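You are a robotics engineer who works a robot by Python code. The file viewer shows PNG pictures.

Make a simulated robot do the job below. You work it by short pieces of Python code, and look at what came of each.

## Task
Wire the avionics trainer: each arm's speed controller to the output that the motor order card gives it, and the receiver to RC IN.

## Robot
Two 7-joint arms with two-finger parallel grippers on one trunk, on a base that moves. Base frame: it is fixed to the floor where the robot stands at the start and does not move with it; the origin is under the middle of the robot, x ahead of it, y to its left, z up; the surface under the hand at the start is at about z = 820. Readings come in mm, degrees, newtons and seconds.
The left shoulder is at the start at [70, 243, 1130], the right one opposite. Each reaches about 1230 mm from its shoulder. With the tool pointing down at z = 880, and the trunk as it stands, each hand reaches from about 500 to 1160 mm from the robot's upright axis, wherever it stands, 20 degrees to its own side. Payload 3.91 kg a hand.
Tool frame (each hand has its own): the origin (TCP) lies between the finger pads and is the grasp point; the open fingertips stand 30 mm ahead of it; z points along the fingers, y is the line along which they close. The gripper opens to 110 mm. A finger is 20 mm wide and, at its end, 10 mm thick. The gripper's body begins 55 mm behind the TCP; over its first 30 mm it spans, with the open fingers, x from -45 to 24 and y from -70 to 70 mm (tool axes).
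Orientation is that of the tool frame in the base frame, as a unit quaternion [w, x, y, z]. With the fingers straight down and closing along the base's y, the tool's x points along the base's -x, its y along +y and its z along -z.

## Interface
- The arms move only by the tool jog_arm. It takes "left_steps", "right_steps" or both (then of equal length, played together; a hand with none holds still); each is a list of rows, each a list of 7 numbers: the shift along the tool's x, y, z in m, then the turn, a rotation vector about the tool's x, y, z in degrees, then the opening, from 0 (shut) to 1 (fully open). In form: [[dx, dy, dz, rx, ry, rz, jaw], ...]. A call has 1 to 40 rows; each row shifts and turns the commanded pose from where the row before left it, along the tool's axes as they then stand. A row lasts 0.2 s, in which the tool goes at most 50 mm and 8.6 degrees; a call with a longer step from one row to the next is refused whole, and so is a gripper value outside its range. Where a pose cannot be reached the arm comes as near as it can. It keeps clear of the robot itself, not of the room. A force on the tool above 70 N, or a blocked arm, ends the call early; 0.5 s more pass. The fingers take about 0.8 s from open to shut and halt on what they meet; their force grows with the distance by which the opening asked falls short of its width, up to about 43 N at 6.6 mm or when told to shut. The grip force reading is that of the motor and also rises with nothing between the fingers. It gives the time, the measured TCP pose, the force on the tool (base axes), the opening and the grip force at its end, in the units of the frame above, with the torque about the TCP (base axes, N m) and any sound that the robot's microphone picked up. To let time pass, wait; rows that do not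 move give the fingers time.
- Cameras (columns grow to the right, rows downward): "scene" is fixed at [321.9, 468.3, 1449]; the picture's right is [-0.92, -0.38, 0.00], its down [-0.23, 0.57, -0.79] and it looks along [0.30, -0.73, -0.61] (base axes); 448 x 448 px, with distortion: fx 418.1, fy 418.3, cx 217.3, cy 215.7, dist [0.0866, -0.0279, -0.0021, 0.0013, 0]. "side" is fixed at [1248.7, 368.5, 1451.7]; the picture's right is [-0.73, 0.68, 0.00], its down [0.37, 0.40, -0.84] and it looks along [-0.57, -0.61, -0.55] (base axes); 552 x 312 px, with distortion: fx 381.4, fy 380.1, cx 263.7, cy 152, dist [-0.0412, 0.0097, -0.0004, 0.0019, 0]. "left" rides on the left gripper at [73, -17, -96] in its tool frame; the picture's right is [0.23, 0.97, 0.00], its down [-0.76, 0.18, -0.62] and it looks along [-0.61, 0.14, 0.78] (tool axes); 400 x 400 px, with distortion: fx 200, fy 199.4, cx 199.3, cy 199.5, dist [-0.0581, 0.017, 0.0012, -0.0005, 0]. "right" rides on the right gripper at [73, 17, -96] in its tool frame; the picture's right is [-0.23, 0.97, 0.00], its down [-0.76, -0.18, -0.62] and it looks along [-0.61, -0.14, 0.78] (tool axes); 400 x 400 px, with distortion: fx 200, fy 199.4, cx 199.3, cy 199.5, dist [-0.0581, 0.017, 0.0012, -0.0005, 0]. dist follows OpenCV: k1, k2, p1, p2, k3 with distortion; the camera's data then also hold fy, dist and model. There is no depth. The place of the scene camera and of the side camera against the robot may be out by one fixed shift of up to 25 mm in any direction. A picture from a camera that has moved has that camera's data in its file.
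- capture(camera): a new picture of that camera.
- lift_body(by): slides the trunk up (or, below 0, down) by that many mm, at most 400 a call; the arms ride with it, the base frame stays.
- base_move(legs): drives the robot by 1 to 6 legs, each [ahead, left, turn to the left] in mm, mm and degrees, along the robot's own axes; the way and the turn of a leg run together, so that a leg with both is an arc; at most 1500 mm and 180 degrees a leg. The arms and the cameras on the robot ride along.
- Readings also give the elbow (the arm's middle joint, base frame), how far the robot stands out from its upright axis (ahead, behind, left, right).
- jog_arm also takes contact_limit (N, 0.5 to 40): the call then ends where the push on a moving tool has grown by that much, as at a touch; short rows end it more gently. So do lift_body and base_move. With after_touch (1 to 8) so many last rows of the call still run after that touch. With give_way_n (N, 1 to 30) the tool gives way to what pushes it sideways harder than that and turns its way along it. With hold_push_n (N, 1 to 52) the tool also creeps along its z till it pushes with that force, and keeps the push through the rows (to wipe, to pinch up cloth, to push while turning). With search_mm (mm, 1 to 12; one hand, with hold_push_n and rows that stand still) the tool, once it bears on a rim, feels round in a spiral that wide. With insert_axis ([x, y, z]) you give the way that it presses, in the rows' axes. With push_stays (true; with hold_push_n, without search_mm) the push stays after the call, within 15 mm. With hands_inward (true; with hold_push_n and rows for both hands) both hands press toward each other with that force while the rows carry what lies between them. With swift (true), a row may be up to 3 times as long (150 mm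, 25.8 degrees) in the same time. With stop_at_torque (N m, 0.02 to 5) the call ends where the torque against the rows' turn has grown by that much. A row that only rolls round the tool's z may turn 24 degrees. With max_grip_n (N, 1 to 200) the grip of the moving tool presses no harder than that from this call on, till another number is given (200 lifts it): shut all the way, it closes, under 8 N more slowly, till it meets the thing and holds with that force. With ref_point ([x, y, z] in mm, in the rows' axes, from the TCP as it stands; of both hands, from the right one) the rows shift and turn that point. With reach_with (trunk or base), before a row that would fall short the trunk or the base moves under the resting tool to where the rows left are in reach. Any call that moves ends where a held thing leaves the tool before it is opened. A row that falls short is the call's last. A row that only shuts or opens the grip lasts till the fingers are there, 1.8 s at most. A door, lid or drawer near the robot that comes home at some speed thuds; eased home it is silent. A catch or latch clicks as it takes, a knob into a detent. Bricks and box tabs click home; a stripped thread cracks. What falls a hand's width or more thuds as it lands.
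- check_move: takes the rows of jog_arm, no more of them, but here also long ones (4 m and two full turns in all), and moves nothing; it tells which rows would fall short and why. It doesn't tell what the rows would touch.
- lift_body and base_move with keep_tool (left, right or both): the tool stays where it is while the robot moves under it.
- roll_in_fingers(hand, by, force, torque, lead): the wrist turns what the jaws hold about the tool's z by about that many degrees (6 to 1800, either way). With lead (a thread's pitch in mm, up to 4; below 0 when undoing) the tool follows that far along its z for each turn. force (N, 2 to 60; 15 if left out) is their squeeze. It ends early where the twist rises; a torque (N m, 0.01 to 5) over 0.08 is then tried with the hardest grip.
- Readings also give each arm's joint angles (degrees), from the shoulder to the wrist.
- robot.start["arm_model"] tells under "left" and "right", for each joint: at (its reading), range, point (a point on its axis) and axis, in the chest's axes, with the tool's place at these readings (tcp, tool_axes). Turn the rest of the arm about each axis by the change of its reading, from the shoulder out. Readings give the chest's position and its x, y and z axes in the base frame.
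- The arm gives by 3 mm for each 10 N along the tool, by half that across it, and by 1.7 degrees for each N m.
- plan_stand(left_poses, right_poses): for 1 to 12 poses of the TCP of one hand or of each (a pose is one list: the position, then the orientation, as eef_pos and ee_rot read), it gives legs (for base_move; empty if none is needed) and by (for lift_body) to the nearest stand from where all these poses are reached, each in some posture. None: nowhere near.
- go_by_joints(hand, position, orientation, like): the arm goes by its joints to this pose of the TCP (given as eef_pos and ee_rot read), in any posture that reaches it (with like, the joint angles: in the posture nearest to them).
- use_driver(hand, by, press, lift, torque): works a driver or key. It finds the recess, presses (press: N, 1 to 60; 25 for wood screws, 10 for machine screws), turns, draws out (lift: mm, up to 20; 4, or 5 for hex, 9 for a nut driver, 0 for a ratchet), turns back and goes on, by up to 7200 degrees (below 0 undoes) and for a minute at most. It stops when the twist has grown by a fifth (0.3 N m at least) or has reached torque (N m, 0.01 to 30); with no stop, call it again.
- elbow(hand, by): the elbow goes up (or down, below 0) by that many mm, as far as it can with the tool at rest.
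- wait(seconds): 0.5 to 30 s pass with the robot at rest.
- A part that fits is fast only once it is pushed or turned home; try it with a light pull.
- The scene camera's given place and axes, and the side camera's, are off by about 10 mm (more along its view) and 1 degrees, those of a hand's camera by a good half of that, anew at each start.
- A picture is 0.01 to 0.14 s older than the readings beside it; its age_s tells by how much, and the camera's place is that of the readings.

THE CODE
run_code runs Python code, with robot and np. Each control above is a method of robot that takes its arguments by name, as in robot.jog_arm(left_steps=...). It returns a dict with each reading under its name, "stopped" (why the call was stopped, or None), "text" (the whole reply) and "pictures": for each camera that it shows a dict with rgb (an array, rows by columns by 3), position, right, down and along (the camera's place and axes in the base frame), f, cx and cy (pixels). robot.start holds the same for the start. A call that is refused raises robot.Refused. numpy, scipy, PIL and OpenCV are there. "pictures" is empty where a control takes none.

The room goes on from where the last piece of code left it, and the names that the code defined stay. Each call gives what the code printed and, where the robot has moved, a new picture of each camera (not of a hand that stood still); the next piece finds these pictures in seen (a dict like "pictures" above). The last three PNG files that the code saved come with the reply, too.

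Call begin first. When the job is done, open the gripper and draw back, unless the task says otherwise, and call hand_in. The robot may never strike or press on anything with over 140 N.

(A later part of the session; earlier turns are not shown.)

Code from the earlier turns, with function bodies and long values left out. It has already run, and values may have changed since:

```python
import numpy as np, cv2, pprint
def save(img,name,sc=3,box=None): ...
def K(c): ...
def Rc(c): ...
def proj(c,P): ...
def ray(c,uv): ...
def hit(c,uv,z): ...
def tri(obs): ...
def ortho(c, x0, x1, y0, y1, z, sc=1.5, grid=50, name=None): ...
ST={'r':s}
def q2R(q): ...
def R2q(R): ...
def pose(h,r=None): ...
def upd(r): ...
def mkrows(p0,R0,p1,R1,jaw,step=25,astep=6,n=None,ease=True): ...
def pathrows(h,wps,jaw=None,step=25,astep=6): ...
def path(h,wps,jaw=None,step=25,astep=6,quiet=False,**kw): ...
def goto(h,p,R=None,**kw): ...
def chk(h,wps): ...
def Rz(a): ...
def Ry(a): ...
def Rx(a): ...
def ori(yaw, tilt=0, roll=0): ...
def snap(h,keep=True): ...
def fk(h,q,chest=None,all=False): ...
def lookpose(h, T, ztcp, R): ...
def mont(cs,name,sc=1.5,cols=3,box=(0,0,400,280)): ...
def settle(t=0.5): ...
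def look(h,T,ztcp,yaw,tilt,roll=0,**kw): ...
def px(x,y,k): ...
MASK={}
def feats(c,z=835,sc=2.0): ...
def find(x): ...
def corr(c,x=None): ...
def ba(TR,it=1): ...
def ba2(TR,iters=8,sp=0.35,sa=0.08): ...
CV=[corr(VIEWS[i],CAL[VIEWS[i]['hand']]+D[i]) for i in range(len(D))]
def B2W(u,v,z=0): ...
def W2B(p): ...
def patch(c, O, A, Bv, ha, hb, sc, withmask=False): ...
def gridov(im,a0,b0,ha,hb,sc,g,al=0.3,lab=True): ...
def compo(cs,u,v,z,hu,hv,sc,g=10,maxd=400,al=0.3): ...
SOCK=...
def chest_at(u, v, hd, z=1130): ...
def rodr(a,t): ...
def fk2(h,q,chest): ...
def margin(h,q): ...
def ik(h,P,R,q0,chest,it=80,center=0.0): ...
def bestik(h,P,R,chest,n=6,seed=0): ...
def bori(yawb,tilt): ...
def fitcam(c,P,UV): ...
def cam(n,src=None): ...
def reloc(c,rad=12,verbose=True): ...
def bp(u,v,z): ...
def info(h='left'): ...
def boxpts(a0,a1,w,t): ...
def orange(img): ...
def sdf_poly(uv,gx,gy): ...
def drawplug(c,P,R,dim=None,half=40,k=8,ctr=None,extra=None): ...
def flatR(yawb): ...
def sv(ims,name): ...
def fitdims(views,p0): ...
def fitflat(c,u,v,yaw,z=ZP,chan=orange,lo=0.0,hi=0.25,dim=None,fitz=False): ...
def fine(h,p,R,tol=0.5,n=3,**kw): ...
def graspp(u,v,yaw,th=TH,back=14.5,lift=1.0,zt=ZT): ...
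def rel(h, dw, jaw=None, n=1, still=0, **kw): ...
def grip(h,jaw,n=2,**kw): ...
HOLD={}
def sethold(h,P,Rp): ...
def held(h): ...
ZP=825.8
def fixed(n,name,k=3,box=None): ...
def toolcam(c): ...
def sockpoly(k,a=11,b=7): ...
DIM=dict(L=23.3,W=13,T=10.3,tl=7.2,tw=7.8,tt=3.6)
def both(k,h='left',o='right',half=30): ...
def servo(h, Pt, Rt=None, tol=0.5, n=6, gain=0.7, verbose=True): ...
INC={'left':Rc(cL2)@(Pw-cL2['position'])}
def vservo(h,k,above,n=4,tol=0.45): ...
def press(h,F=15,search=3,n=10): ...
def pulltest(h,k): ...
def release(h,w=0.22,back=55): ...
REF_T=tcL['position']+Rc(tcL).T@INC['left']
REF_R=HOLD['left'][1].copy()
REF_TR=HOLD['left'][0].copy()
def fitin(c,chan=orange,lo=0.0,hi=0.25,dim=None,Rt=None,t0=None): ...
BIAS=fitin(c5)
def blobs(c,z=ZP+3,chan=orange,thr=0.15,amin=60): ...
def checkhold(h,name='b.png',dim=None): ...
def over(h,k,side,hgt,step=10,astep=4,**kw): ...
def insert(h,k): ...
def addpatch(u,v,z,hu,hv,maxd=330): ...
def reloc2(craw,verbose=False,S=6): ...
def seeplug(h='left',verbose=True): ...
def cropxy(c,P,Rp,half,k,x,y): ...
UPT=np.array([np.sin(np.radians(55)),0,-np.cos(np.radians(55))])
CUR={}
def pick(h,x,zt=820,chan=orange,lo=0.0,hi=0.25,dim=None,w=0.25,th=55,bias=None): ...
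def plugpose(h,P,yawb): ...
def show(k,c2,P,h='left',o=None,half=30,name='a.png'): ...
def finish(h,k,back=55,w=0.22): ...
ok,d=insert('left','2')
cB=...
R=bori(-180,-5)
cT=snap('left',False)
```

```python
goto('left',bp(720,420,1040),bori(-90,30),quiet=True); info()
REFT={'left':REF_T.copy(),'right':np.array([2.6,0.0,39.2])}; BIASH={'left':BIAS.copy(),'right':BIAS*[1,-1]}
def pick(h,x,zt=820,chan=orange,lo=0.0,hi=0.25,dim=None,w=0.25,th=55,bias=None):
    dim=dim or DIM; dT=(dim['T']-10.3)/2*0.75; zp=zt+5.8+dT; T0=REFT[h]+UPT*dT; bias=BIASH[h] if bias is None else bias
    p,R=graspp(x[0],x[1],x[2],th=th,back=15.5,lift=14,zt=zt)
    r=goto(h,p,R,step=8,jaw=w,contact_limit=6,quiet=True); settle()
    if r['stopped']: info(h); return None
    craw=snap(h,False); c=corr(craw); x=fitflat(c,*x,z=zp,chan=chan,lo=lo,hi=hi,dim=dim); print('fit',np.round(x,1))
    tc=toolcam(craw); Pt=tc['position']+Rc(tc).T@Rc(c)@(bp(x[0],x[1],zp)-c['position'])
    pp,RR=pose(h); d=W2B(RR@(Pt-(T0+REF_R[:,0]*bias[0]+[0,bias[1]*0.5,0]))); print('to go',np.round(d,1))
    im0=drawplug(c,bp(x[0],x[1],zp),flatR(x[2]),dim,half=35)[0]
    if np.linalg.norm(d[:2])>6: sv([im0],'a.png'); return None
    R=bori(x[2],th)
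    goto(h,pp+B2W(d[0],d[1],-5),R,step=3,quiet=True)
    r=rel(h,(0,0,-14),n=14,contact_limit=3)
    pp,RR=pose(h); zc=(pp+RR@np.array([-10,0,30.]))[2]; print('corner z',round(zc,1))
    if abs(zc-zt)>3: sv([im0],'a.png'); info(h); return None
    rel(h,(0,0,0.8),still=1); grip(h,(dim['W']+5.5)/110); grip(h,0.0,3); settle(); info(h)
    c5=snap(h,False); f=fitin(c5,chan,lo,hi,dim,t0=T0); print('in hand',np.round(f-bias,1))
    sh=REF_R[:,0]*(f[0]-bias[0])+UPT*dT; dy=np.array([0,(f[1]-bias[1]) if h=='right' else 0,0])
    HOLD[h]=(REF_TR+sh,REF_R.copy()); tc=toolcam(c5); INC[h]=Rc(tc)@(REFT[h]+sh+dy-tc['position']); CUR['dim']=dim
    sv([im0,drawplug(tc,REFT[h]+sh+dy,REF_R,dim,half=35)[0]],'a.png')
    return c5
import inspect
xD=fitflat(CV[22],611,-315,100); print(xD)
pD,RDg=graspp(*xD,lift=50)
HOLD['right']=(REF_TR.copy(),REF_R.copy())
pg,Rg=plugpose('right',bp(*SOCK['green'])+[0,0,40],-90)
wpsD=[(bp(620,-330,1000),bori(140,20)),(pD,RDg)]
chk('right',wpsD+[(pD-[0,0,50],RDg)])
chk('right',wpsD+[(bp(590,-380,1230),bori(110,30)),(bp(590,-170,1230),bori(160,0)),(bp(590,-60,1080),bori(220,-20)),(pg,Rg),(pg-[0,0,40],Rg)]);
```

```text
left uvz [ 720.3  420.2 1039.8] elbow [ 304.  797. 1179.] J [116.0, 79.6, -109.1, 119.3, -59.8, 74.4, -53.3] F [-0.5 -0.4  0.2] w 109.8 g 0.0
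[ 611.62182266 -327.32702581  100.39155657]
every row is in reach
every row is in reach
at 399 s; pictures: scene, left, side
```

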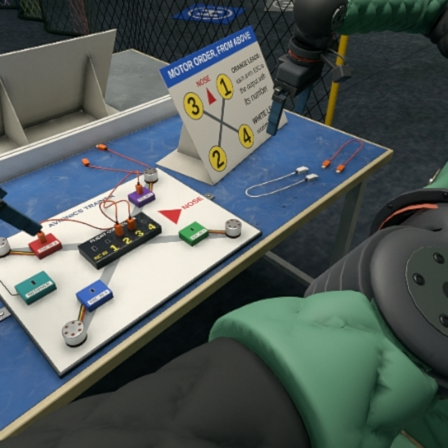

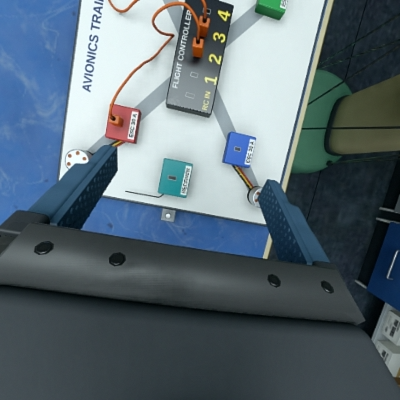

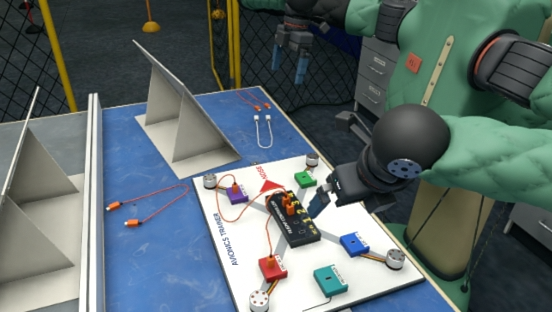

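```python
path('right',wpsD,jaw=0.25,step=20,astep=5); settle(); info('right')
c=corr(snap('right',False)); xD=fitflat(c,*xD); print(xD)
sv(drawplug(c,bp(xD[0],xD[1],ZP),flatR(xD[2]),half=40),'b.png')
c5b=pick('right',xD)
```

```text
right at [ 429.  -574.   895.1] err [ 1.2 -1.2  0.5] aerr [-0.4 -0.1  0. ] F [0.5, 0.2, 0.5] w 27.4 J [67.5, 89.4, -82.2, 122.4, 138.1, -63.8, 92.9]
right uvz [ 619.2 -360.7  895.1] elbow [ 215. -752. 1122.] J [67.5, 89.4, -82.2, 122.4, 138.1, -63.8, 92.9] F [-0.2 -0.7 -0.3] w 27.4 g 0.1
[ 612.48323528 -327.11198116   99.88915338]
fit [ 613.  -328.5   99.7]
to go [  2.   -1.6 -12.7]
STOPPED: stopped in row 11 (right hand): the force on the tool changed by as much as was asked; the commanded pose now lies on the row's line, as far along as the tool got
corner z 820.3
right uvz [ 619.8 -360.8  846.6] elbow [ 227. -752. 1107.] J [63.6, 87.9, -84.0, 120.4, 138.0, -60.5, 89.0] F [ 0.2 -0.6  1.3] w 12.9 g 42.9
in hand [1.4 0.6]
at 414 s; pictures: scene, right, side, b.png, a.png
```

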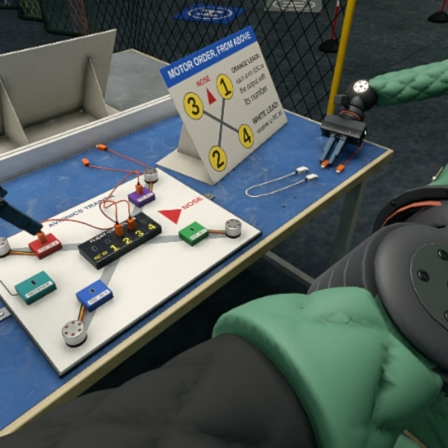

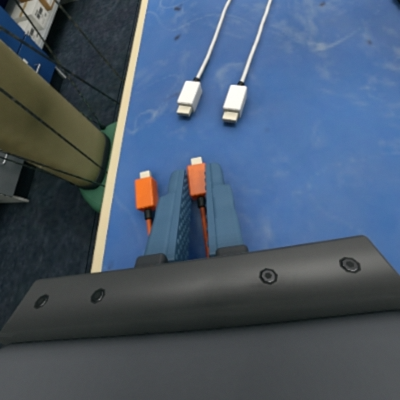

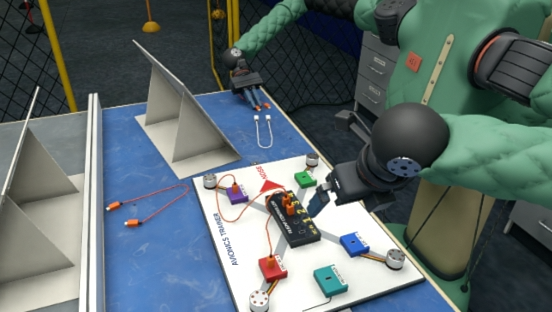

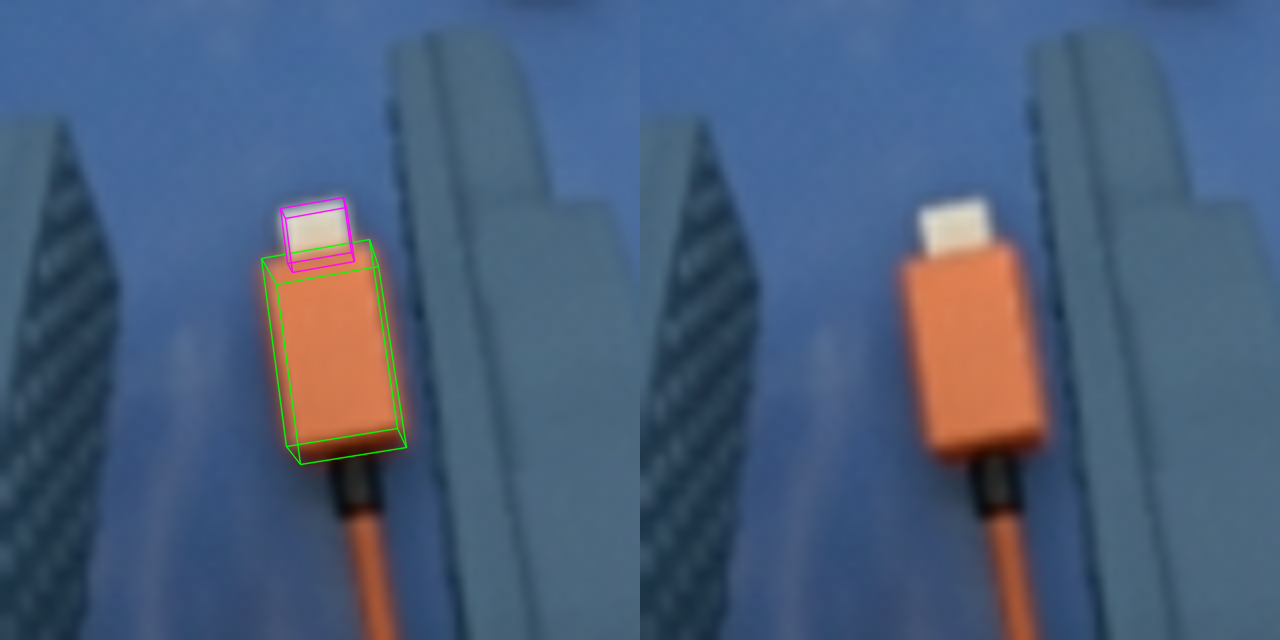

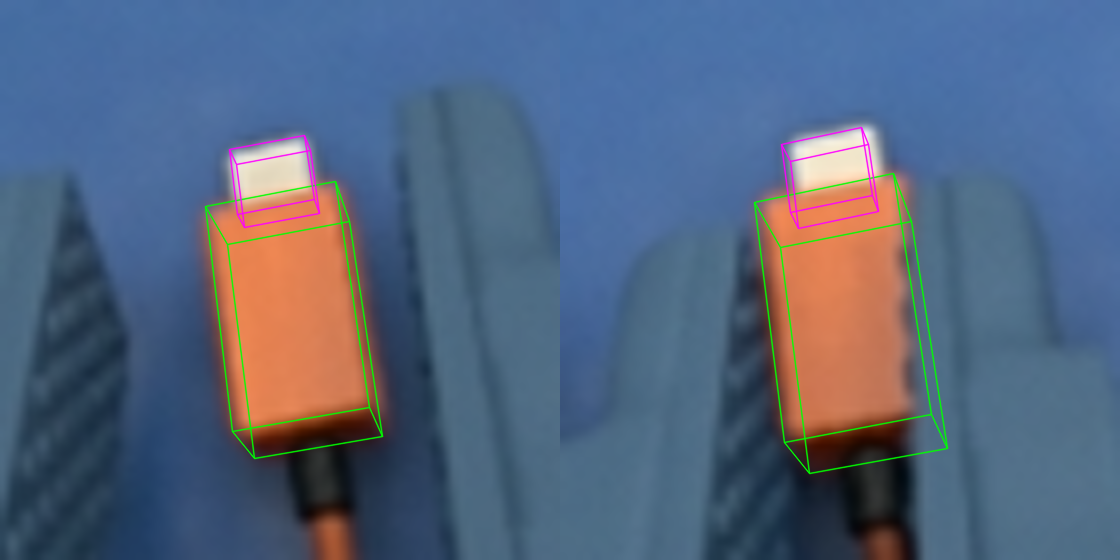

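```python
tc=toolcam(c5b); INC['right']=INC['right']+Rc(tc)@np.array([0,0.5,0])
p,R=pose('right')
path('right',[(p+B2W(0,0,80),R),(bp(615,-375,1080),bori(105,40)),(bp(610,-360,1235),bori(110,30))],step=8,astep=3,quiet=True); settle(1.5); info('right')
a=fixed('scene','a.png',4,(224,0,448,224)); b=fixed('side','b.png',4,(150,0,380,200))
```

```text
right uvz [ 606.8 -359.7 1233.7] elbow [ 305. -738. 1153.] J [88.8, 79.5, -55.4, 121.2, 135.2, -102.1, 125.4] F [ 1.   0.7 -0.4] w 12.5 g 42.6
at 429 s; pictures: scene, right, side, a.png, b.png
```

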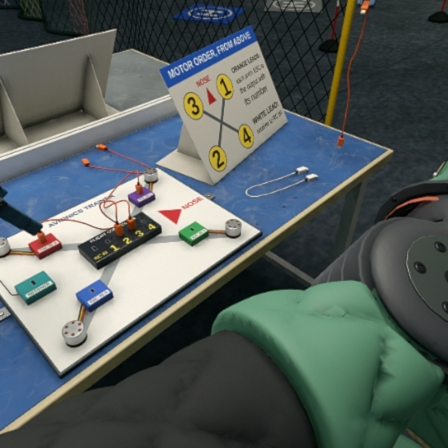

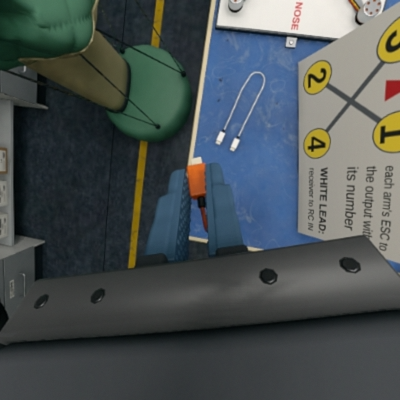

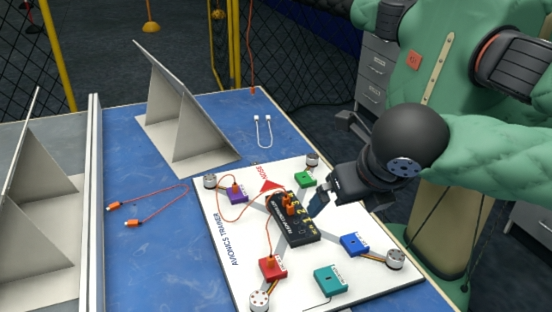

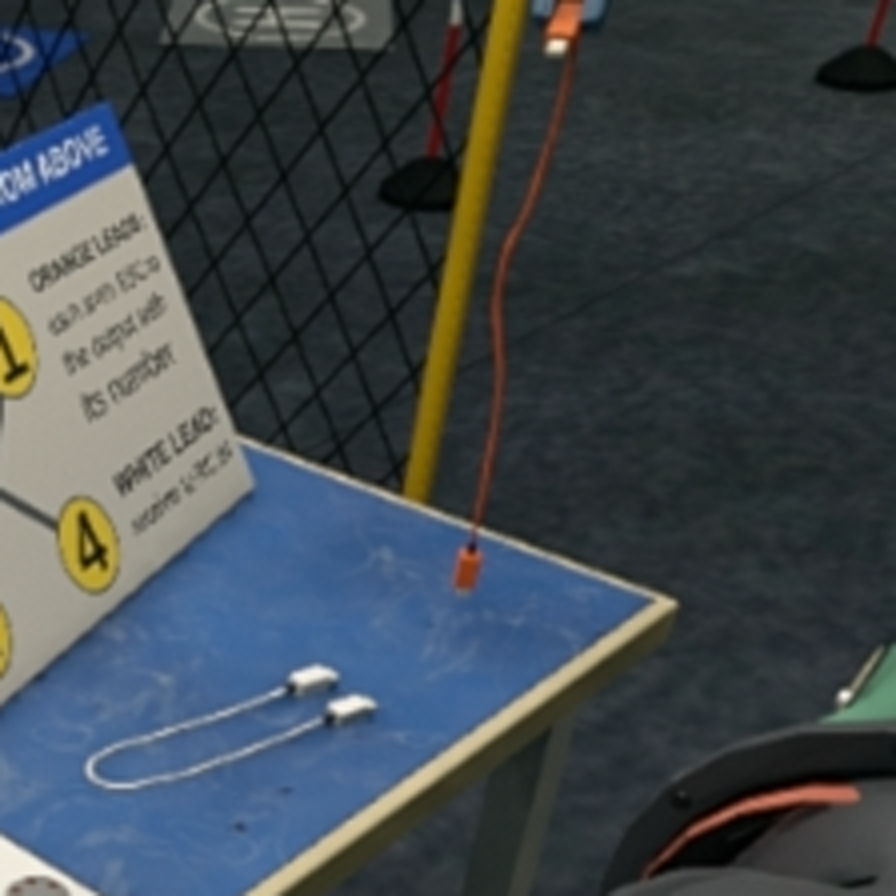

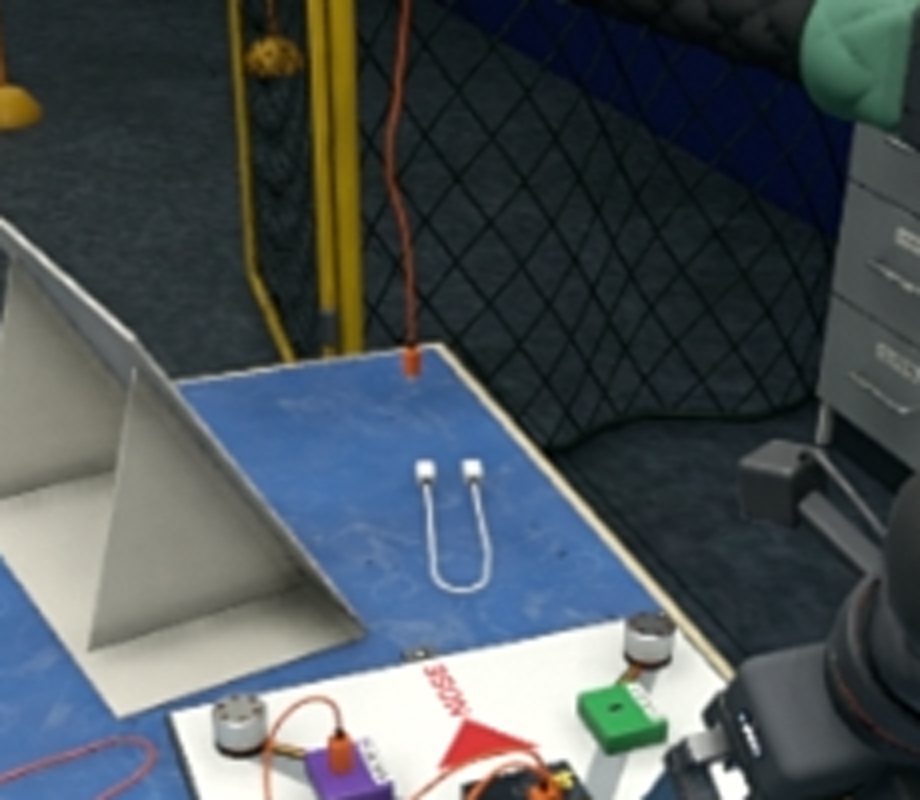

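```python
P,er=tri([(a,(340.4,142.1)),(b,(252.6,90.1))]); print(W2B(P),er)
pg1,Rg1=plugpose('right',bp(*SOCK['green'])+[0,0,40],90)
chk('right',[(bp(600,-150,1240),bori(100,0)),(bp(610,0,1080),bori(90,-25)),(pg1,Rg1),(pg1-[0,0,40],Rg1)])
print(W2B(pg1),W2B(pg))
b_=bestik('right',pg1,Rg1,(np.array(ST['r']['chest position']),np.array(ST['r']['chest axes']).T)); print(b_ and (b_[0],b_[1]))
```

```text
[ 612.00632699 -391.2354899   869.80521832] [array([ 0.2, -0.6]), array([0.1, 0.4])]
right hand would fall short: row 13 (row 13: the arm would meet the robot's body; short by 32.0 mm and 0.0 degrees; another posture of the arm reaches the last pose; with reach_with the robot looks for a place from which the rows are in reach)
[645.4        135.89992883 925.0686485 ] [645.4         96.50007117 923.70970493]
(np.float64(23.04180903894415), array([ 114.10737549,    0.2471364 , -118.13017356,  110.17415298,
        -68.53841006,   91.95819096,    7.35578224]))
at 429 s; pictures: scene, side
```

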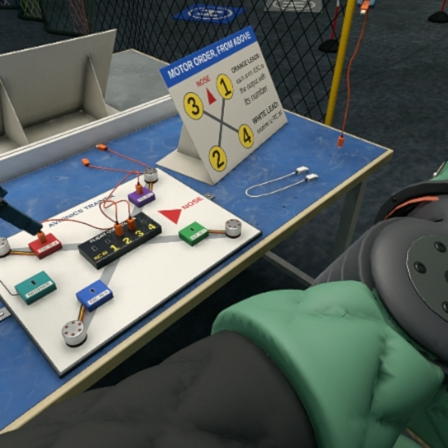

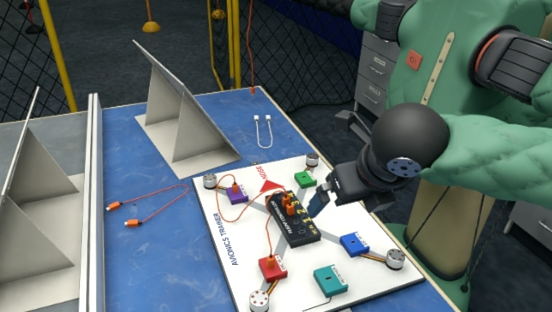

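```python
goto('left',bp(820,560,1080),bori(-90,20),quiet=True); info()
wG=[(bp(600,-150,1240),bori(100,0)),(bp(610,0,1080),bori(90,-25)),(pg1,Rg1)]
chk('right',wG+[(pg1-[0,0,40],Rg1)]);
```

```text
left uvz [ 817.3  560.  1079.9] elbow [ 339.  785. 1191.] J [115.5, 74.9, -106.0, 98.2, -63.8, 89.2, -66.1] F [0.6 0.4 0. ] w 109.8 g 0.1
right hand would fall short: row 13 (row 13: the arm would meet the robot's body; short by 27.0 mm and 0.0 degrees; another posture of the arm reaches the last pose; with reach_with the robot looks for a place from which the rows are in reach)
at 431 s; pictures: scene, left, side
```

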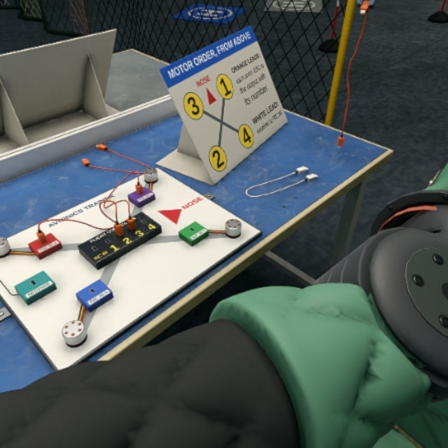

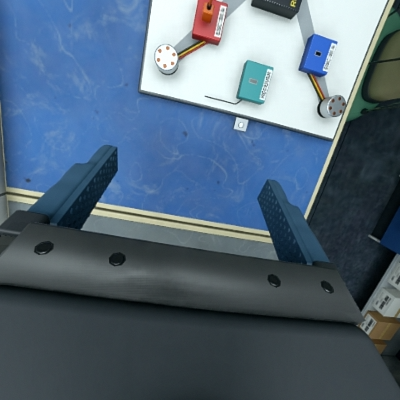

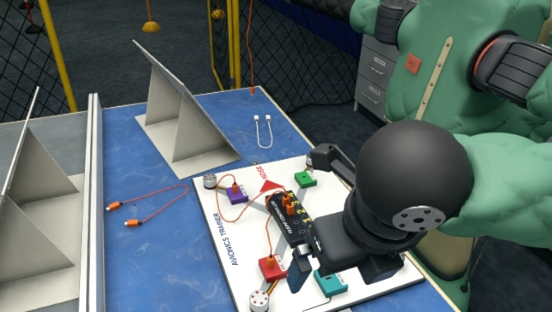

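```python
R=bori(110,30)
goto('right',bp(585,-145,1235),R,step=6,quiet=True); settle(2); info('right')
a=fixed('scene',None); b=fixed('side',None)
def findplug(c,P,rad=22):
    u0=proj(c,P)[0].astype(int); O=orange(c['rgb']); m=np.zeros(O.shape,np.uint8); m[u0[1]-rad:u0[1]+rad,u0[0]-rad:u0[0]+rad]=1
    m=cv2.morphologyEx(((O>0.25)&(m>0)).astype(np.uint8),cv2.MORPH_OPEN,np.ones((3,3),np.uint8)); ys,xs=np.nonzero(m); return (xs.mean(),ys.mean())
G=bp(590,-176,870); P,er=tri([(a,findplug(a,G)),(b,findplug(b,G))]); print(W2B(P),er)
save(a['rgb'],'a.png',4,(180,40,404,264))
```

```text
right uvz [ 583.2 -145.3 1235.6] elbow [ 472. -658. 1173.] J [95.5, 59.4, -58.3, 129.5, 132.7, -89.2, 150.2] F [ 0.5 -0.3 -0.5] w 12.5 g 42.9
[ 589.22222558 -179.52149823  891.47020269] [array([ 1.4, -5. ]), array([1.3, 3.6])]
at 443 s; pictures: scene, right, side, a.png
```

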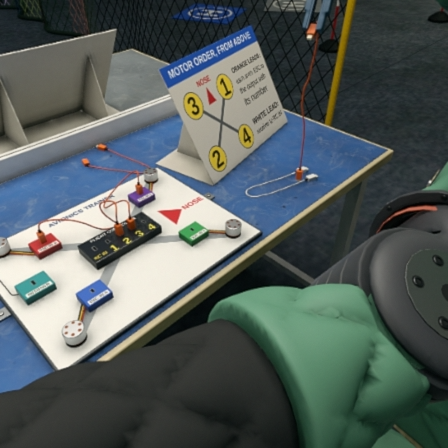

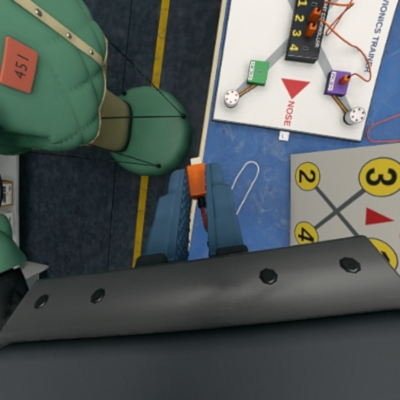

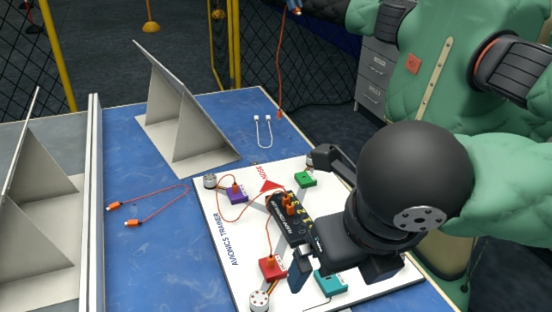

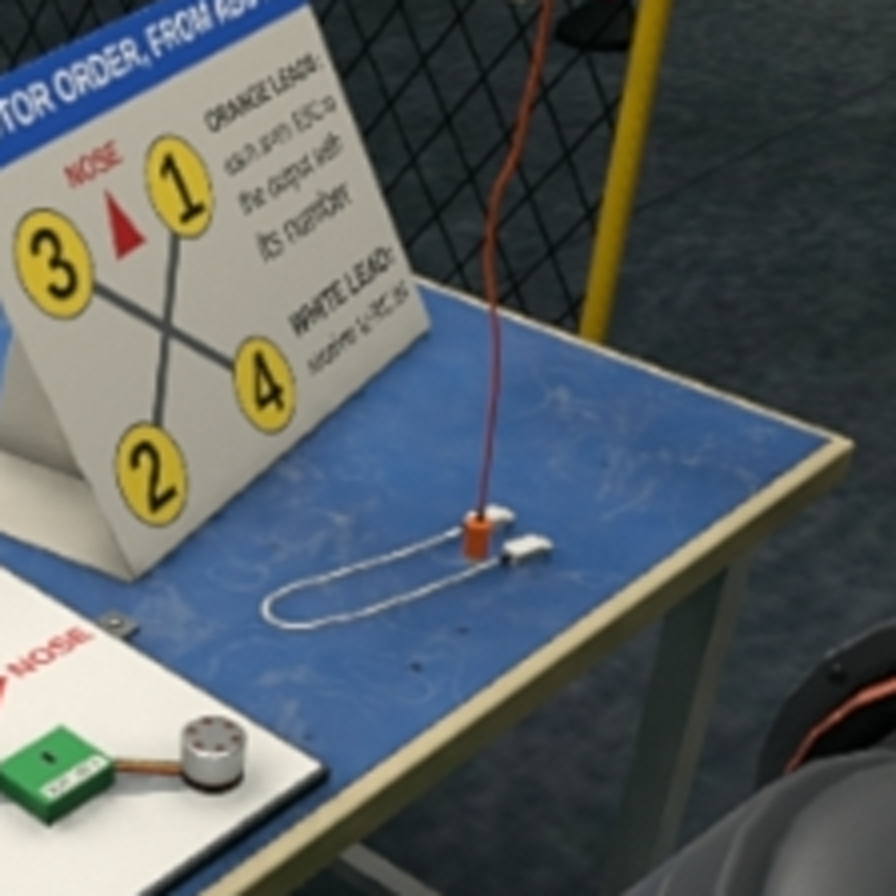

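```python
R=bori(110,30)
path('right',[(bp(587,-140,1206),R),(bp(587,-100,1185),R),(bp(590,-30,1135),R),(bp(598,20,1075),bori(120,15))],step=4,astep=3,quiet=True); settle(); info('right')
fixed('scene','a.png',5,(150,110,374,290))
wG=[(bp(615,45,1010),bori(190,-15)),(bp(635,75,960),bori(250,-30)),(pg,Rg)]
r=chk('right',wG)
if 'every row' in r['text']:
    path('right',wG,step=6,astep=4,quiet=True); settle(); info('right')
    fixed('scene','b.png',5,(150,110,374,290)); save(snap('right',False)['rgb'],'c.png')
```

```text
right uvz [ 597.4   17.5 1074.6] elbow [ 621. -516. 1153.] J [92.1, 37.9, -73.9, 131.9, 108.9, -87.8, 156.2] F [-0.4  0.1 -0.1] w 12.5 g 42.6
every row is in reach
right uvz [645.6  98.  923.9] elbow [ 619. -513. 1053.] J [79.7, 37.7, -85.2, 130.6, 81.2, -58.8, 2.2] F [-0.7  0.4 -1.4] w 12.5 g 43.2
at 467 s; pictures: scene, right, side, a.png, b.png, c.png
```

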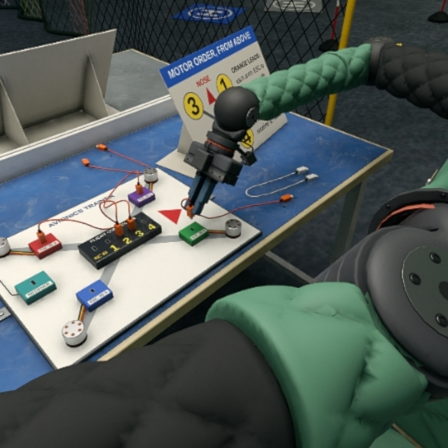

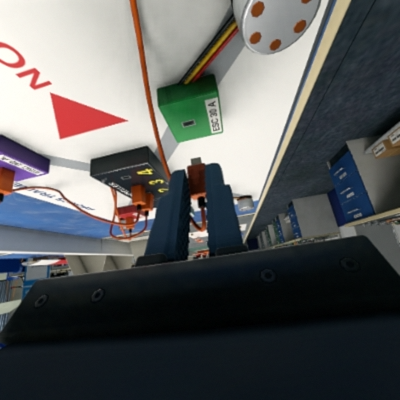

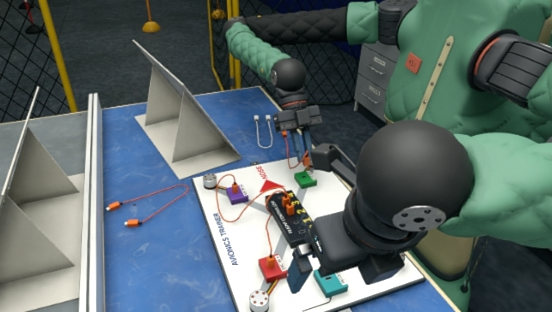

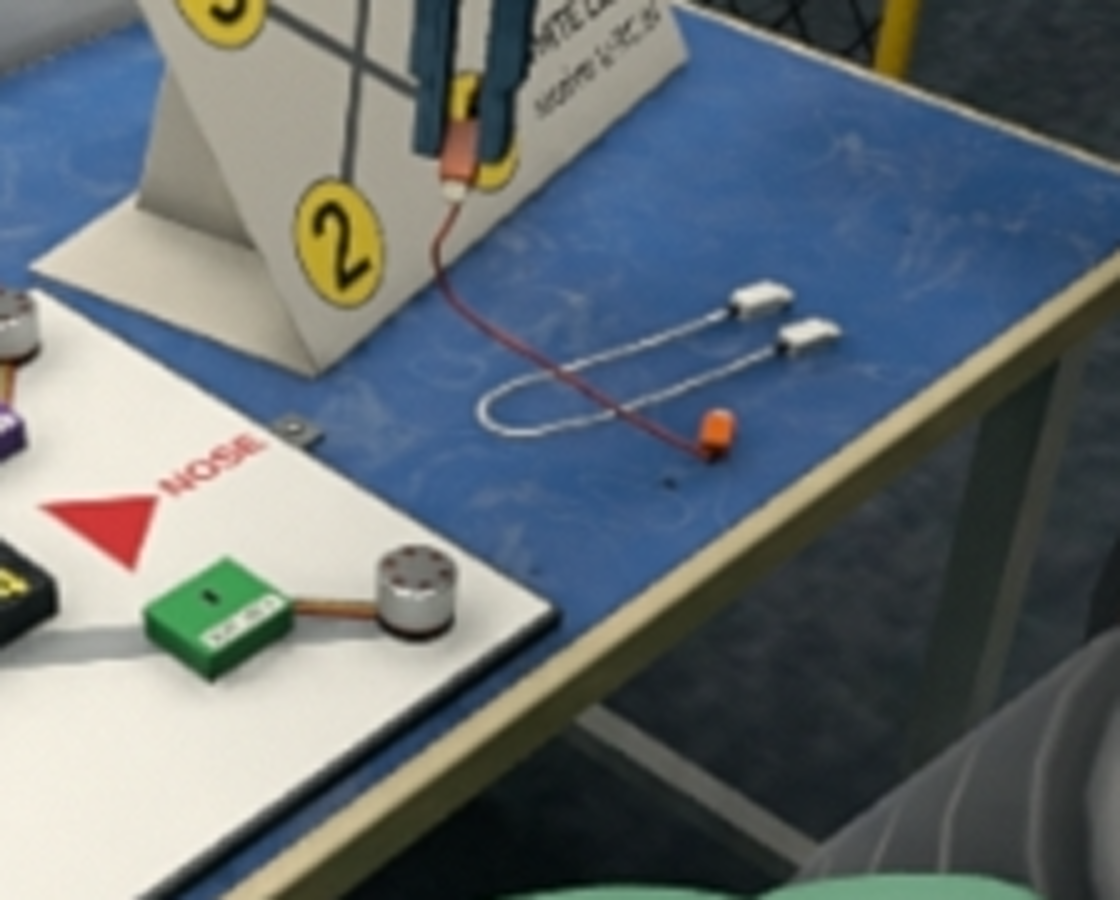

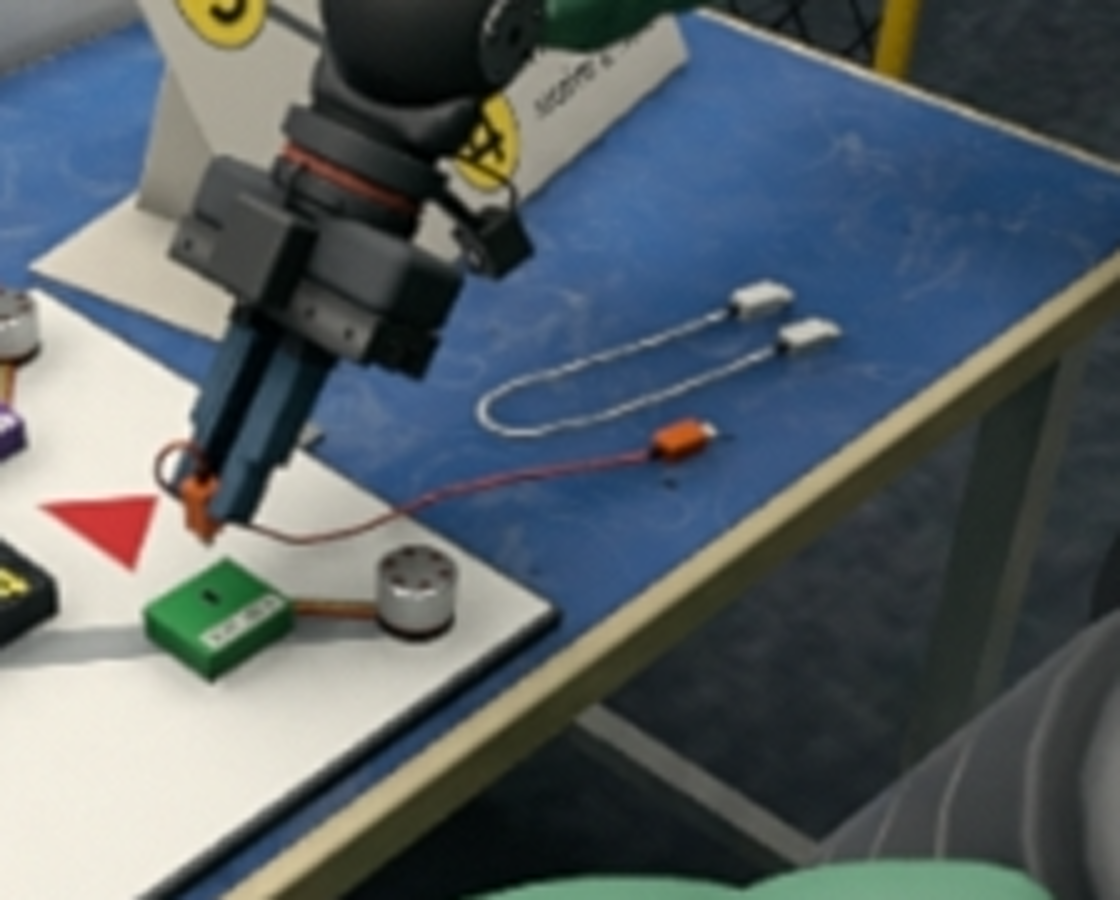

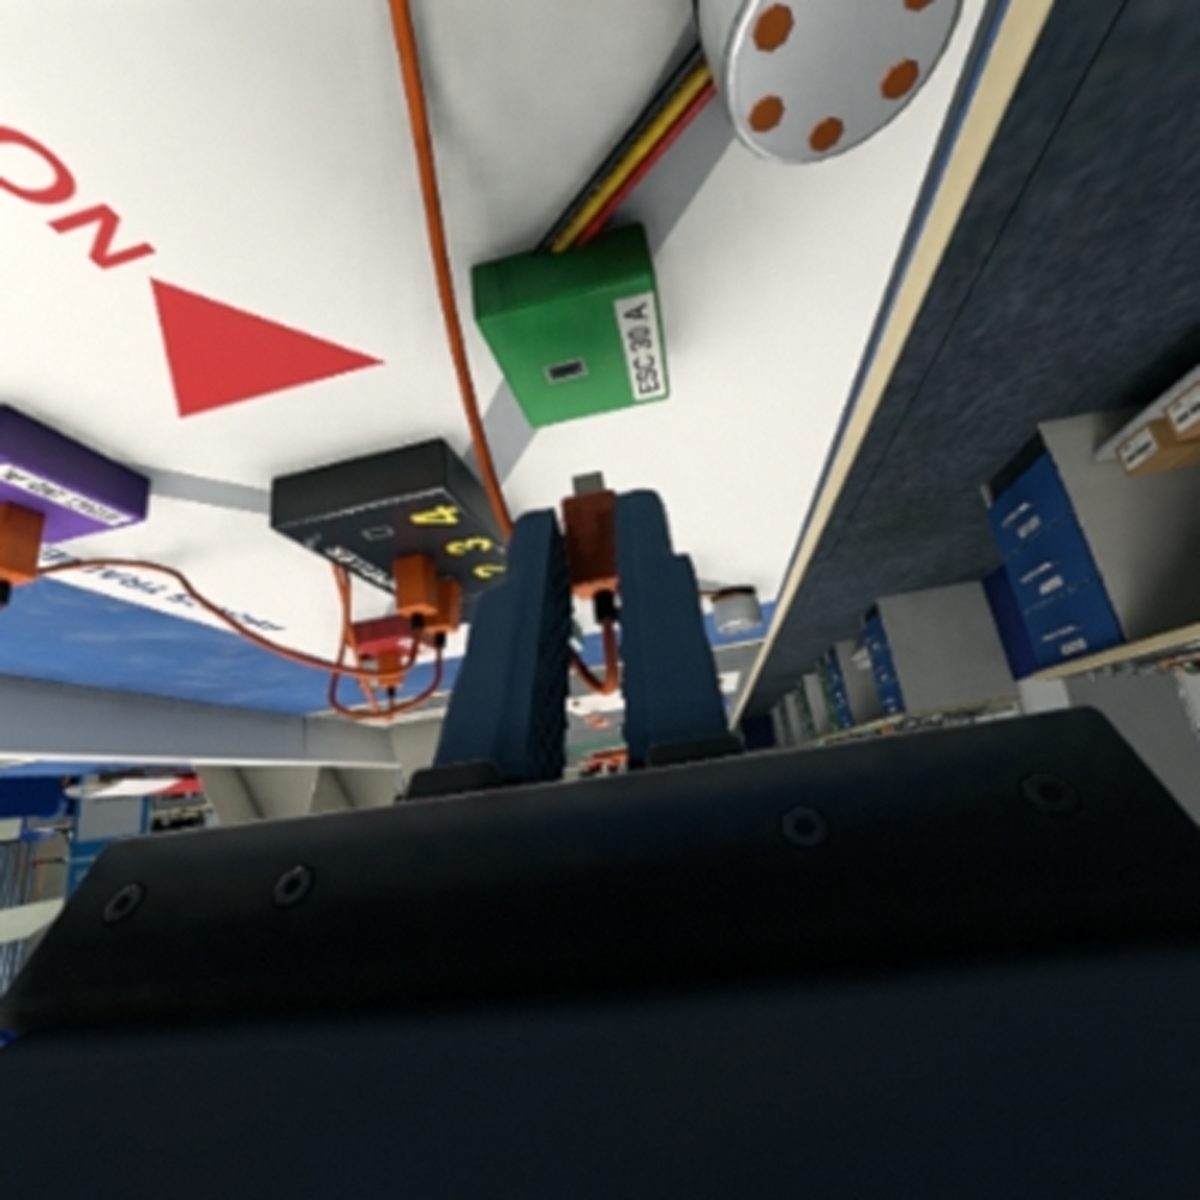

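```python
MASK_R_OPEN=MASK['right'].copy()
m=np.full((400,400),255,np.uint8)
cv2.fillPoly(m,[np.array([(0,335),(32,275),(130,262),(150,198),(168,168),(186,166),(188,155),(203,154),(205,161),(223,161),(233,185),(248,242),(368,232),(400,262),(400,400),(0,400)])],0)
MASK['right']=m
r=over('right','green',-90,9,step=6,contact_limit=4); info('right')
c2,P=vservo('right','green',2.5,n=3,tol=0.7); show('green',c2,P,'right',half=40)
```

```text
right uvz [644.3  95.4 901.1] elbow [ 616. -516. 1041.] J [78.0, 38.0, -86.2, 130.4, 79.0, -58.0, 1.8] F [1.1 0.3 0.6] w 12.5 g 43.1
   patches 3 med 0.11 shift [ 1.5 -1.3  0.4]
  seen off [-2.1  0.2  7.4] read off [-1.1 -1.2  6.3]
   patches 2 med 0.14 shift [ 1.9 -1.1  1.1]
  seen off [-0.2  0.   0.1] read off [ 1.4  0.5 -1.2]
at 470 s; pictures: scene, right, side, a.png
```

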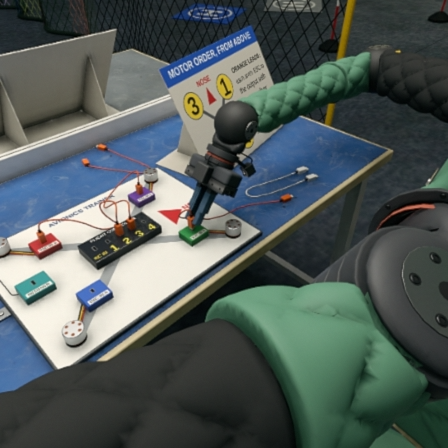

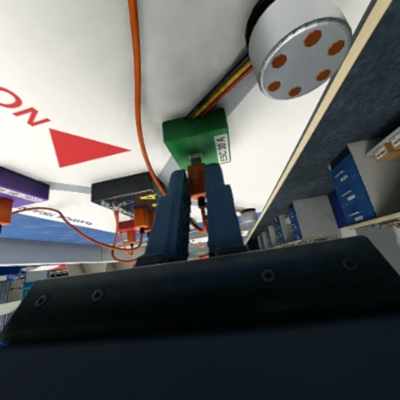

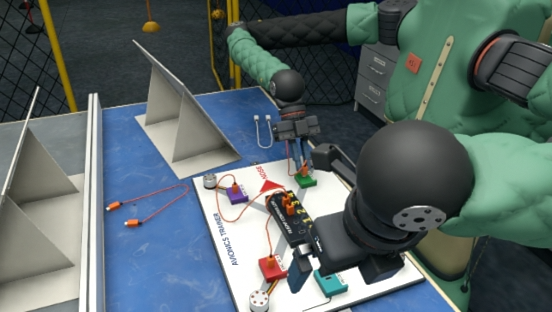

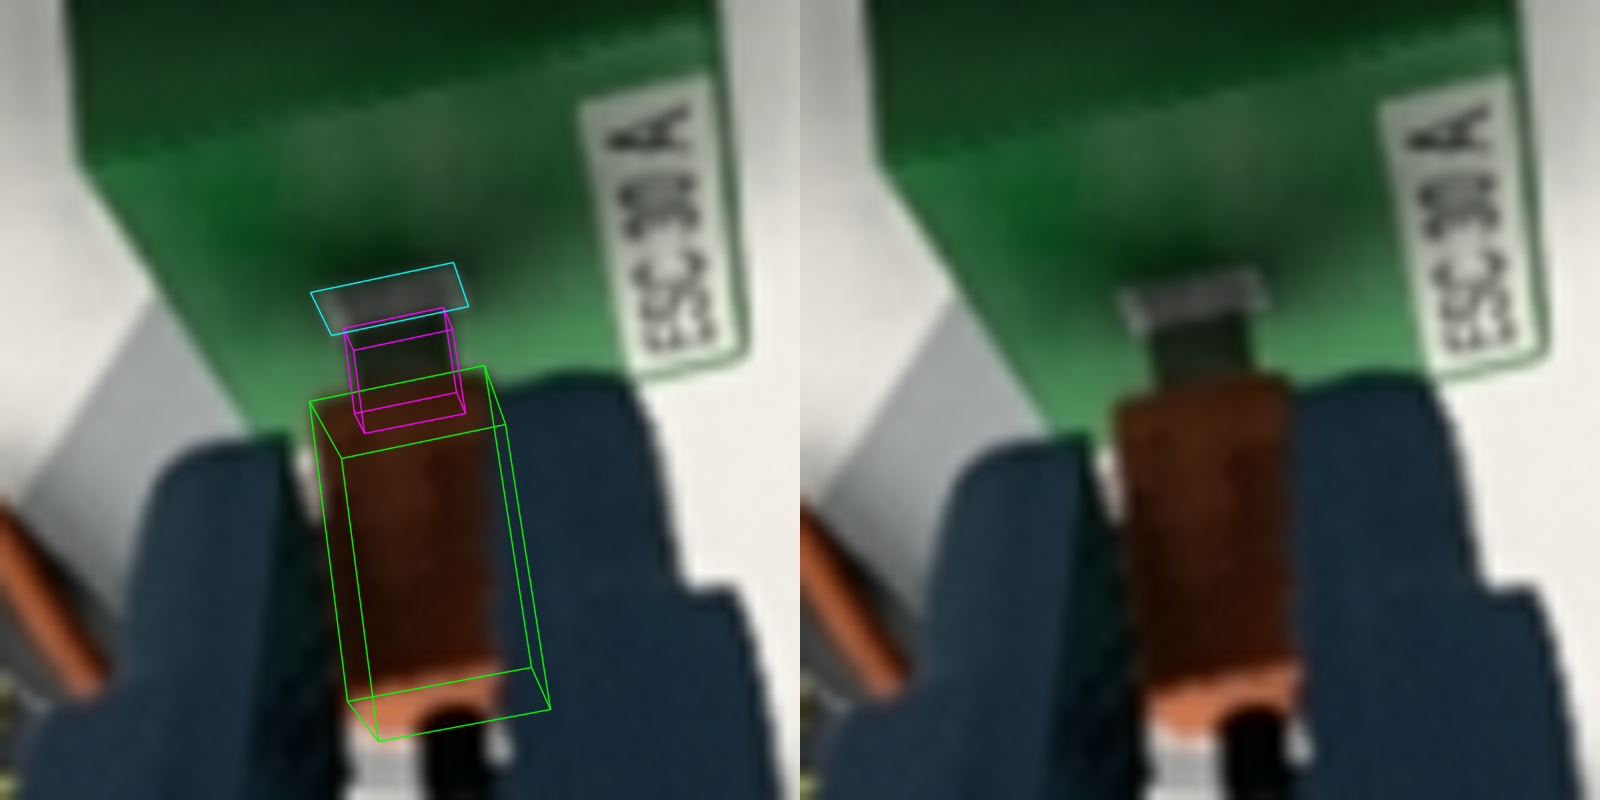

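```python
def pulltest(h,k):
    fs=[]
    for i in range(5):
        rel(h,(0,0,0.6)); r=settle(); f=r.get(h+'_mean force',r[h+'_wrist_force'])[2]; fs.append(f)
        if f<-1.8: break
    c2,P,off=seeplug(h,False); print('pull Fz',fs,'plug over socket',np.round(W2B(P-bp(*SOCK[k])),1))
ok,d=insert('right','green')
if ok and d[2]<2.2:
    finish('right','green',back=70,w=0.18)
    fixed('scene','b.png',5,(150,110,374,290)); save(snap('right',False)['rgb'],'c.png')
```

```text
STOPPED: stopped in row 10 (right hand): it sank and bears again, or is held from two sides; the commanded pose is now the measured one
heard: snap
the right tool went since the first touch: [0.0, -1.1, -6.0]
   patches 2 med 0.14 shift [ 0.9 -1.3  0.7]
plug over socket [-0.1 -0.5  0.7]
pull Fz [-2.15] plug over socket [-0.1 -0.6  0.7]
force before release [-1.4  0.4  8.4]
right uvz [646.2  54.4 932.7] elbow [ 584. -559. 1052.] J [78.3, 43.5, -82.9, 132.3, 85.0, -57.7, -3.2] F [ 0.3  0.1 -0.6] w 19.8 g 0.0
at 481 s; pictures: scene, right, side, a.png, b.png, c.png
```

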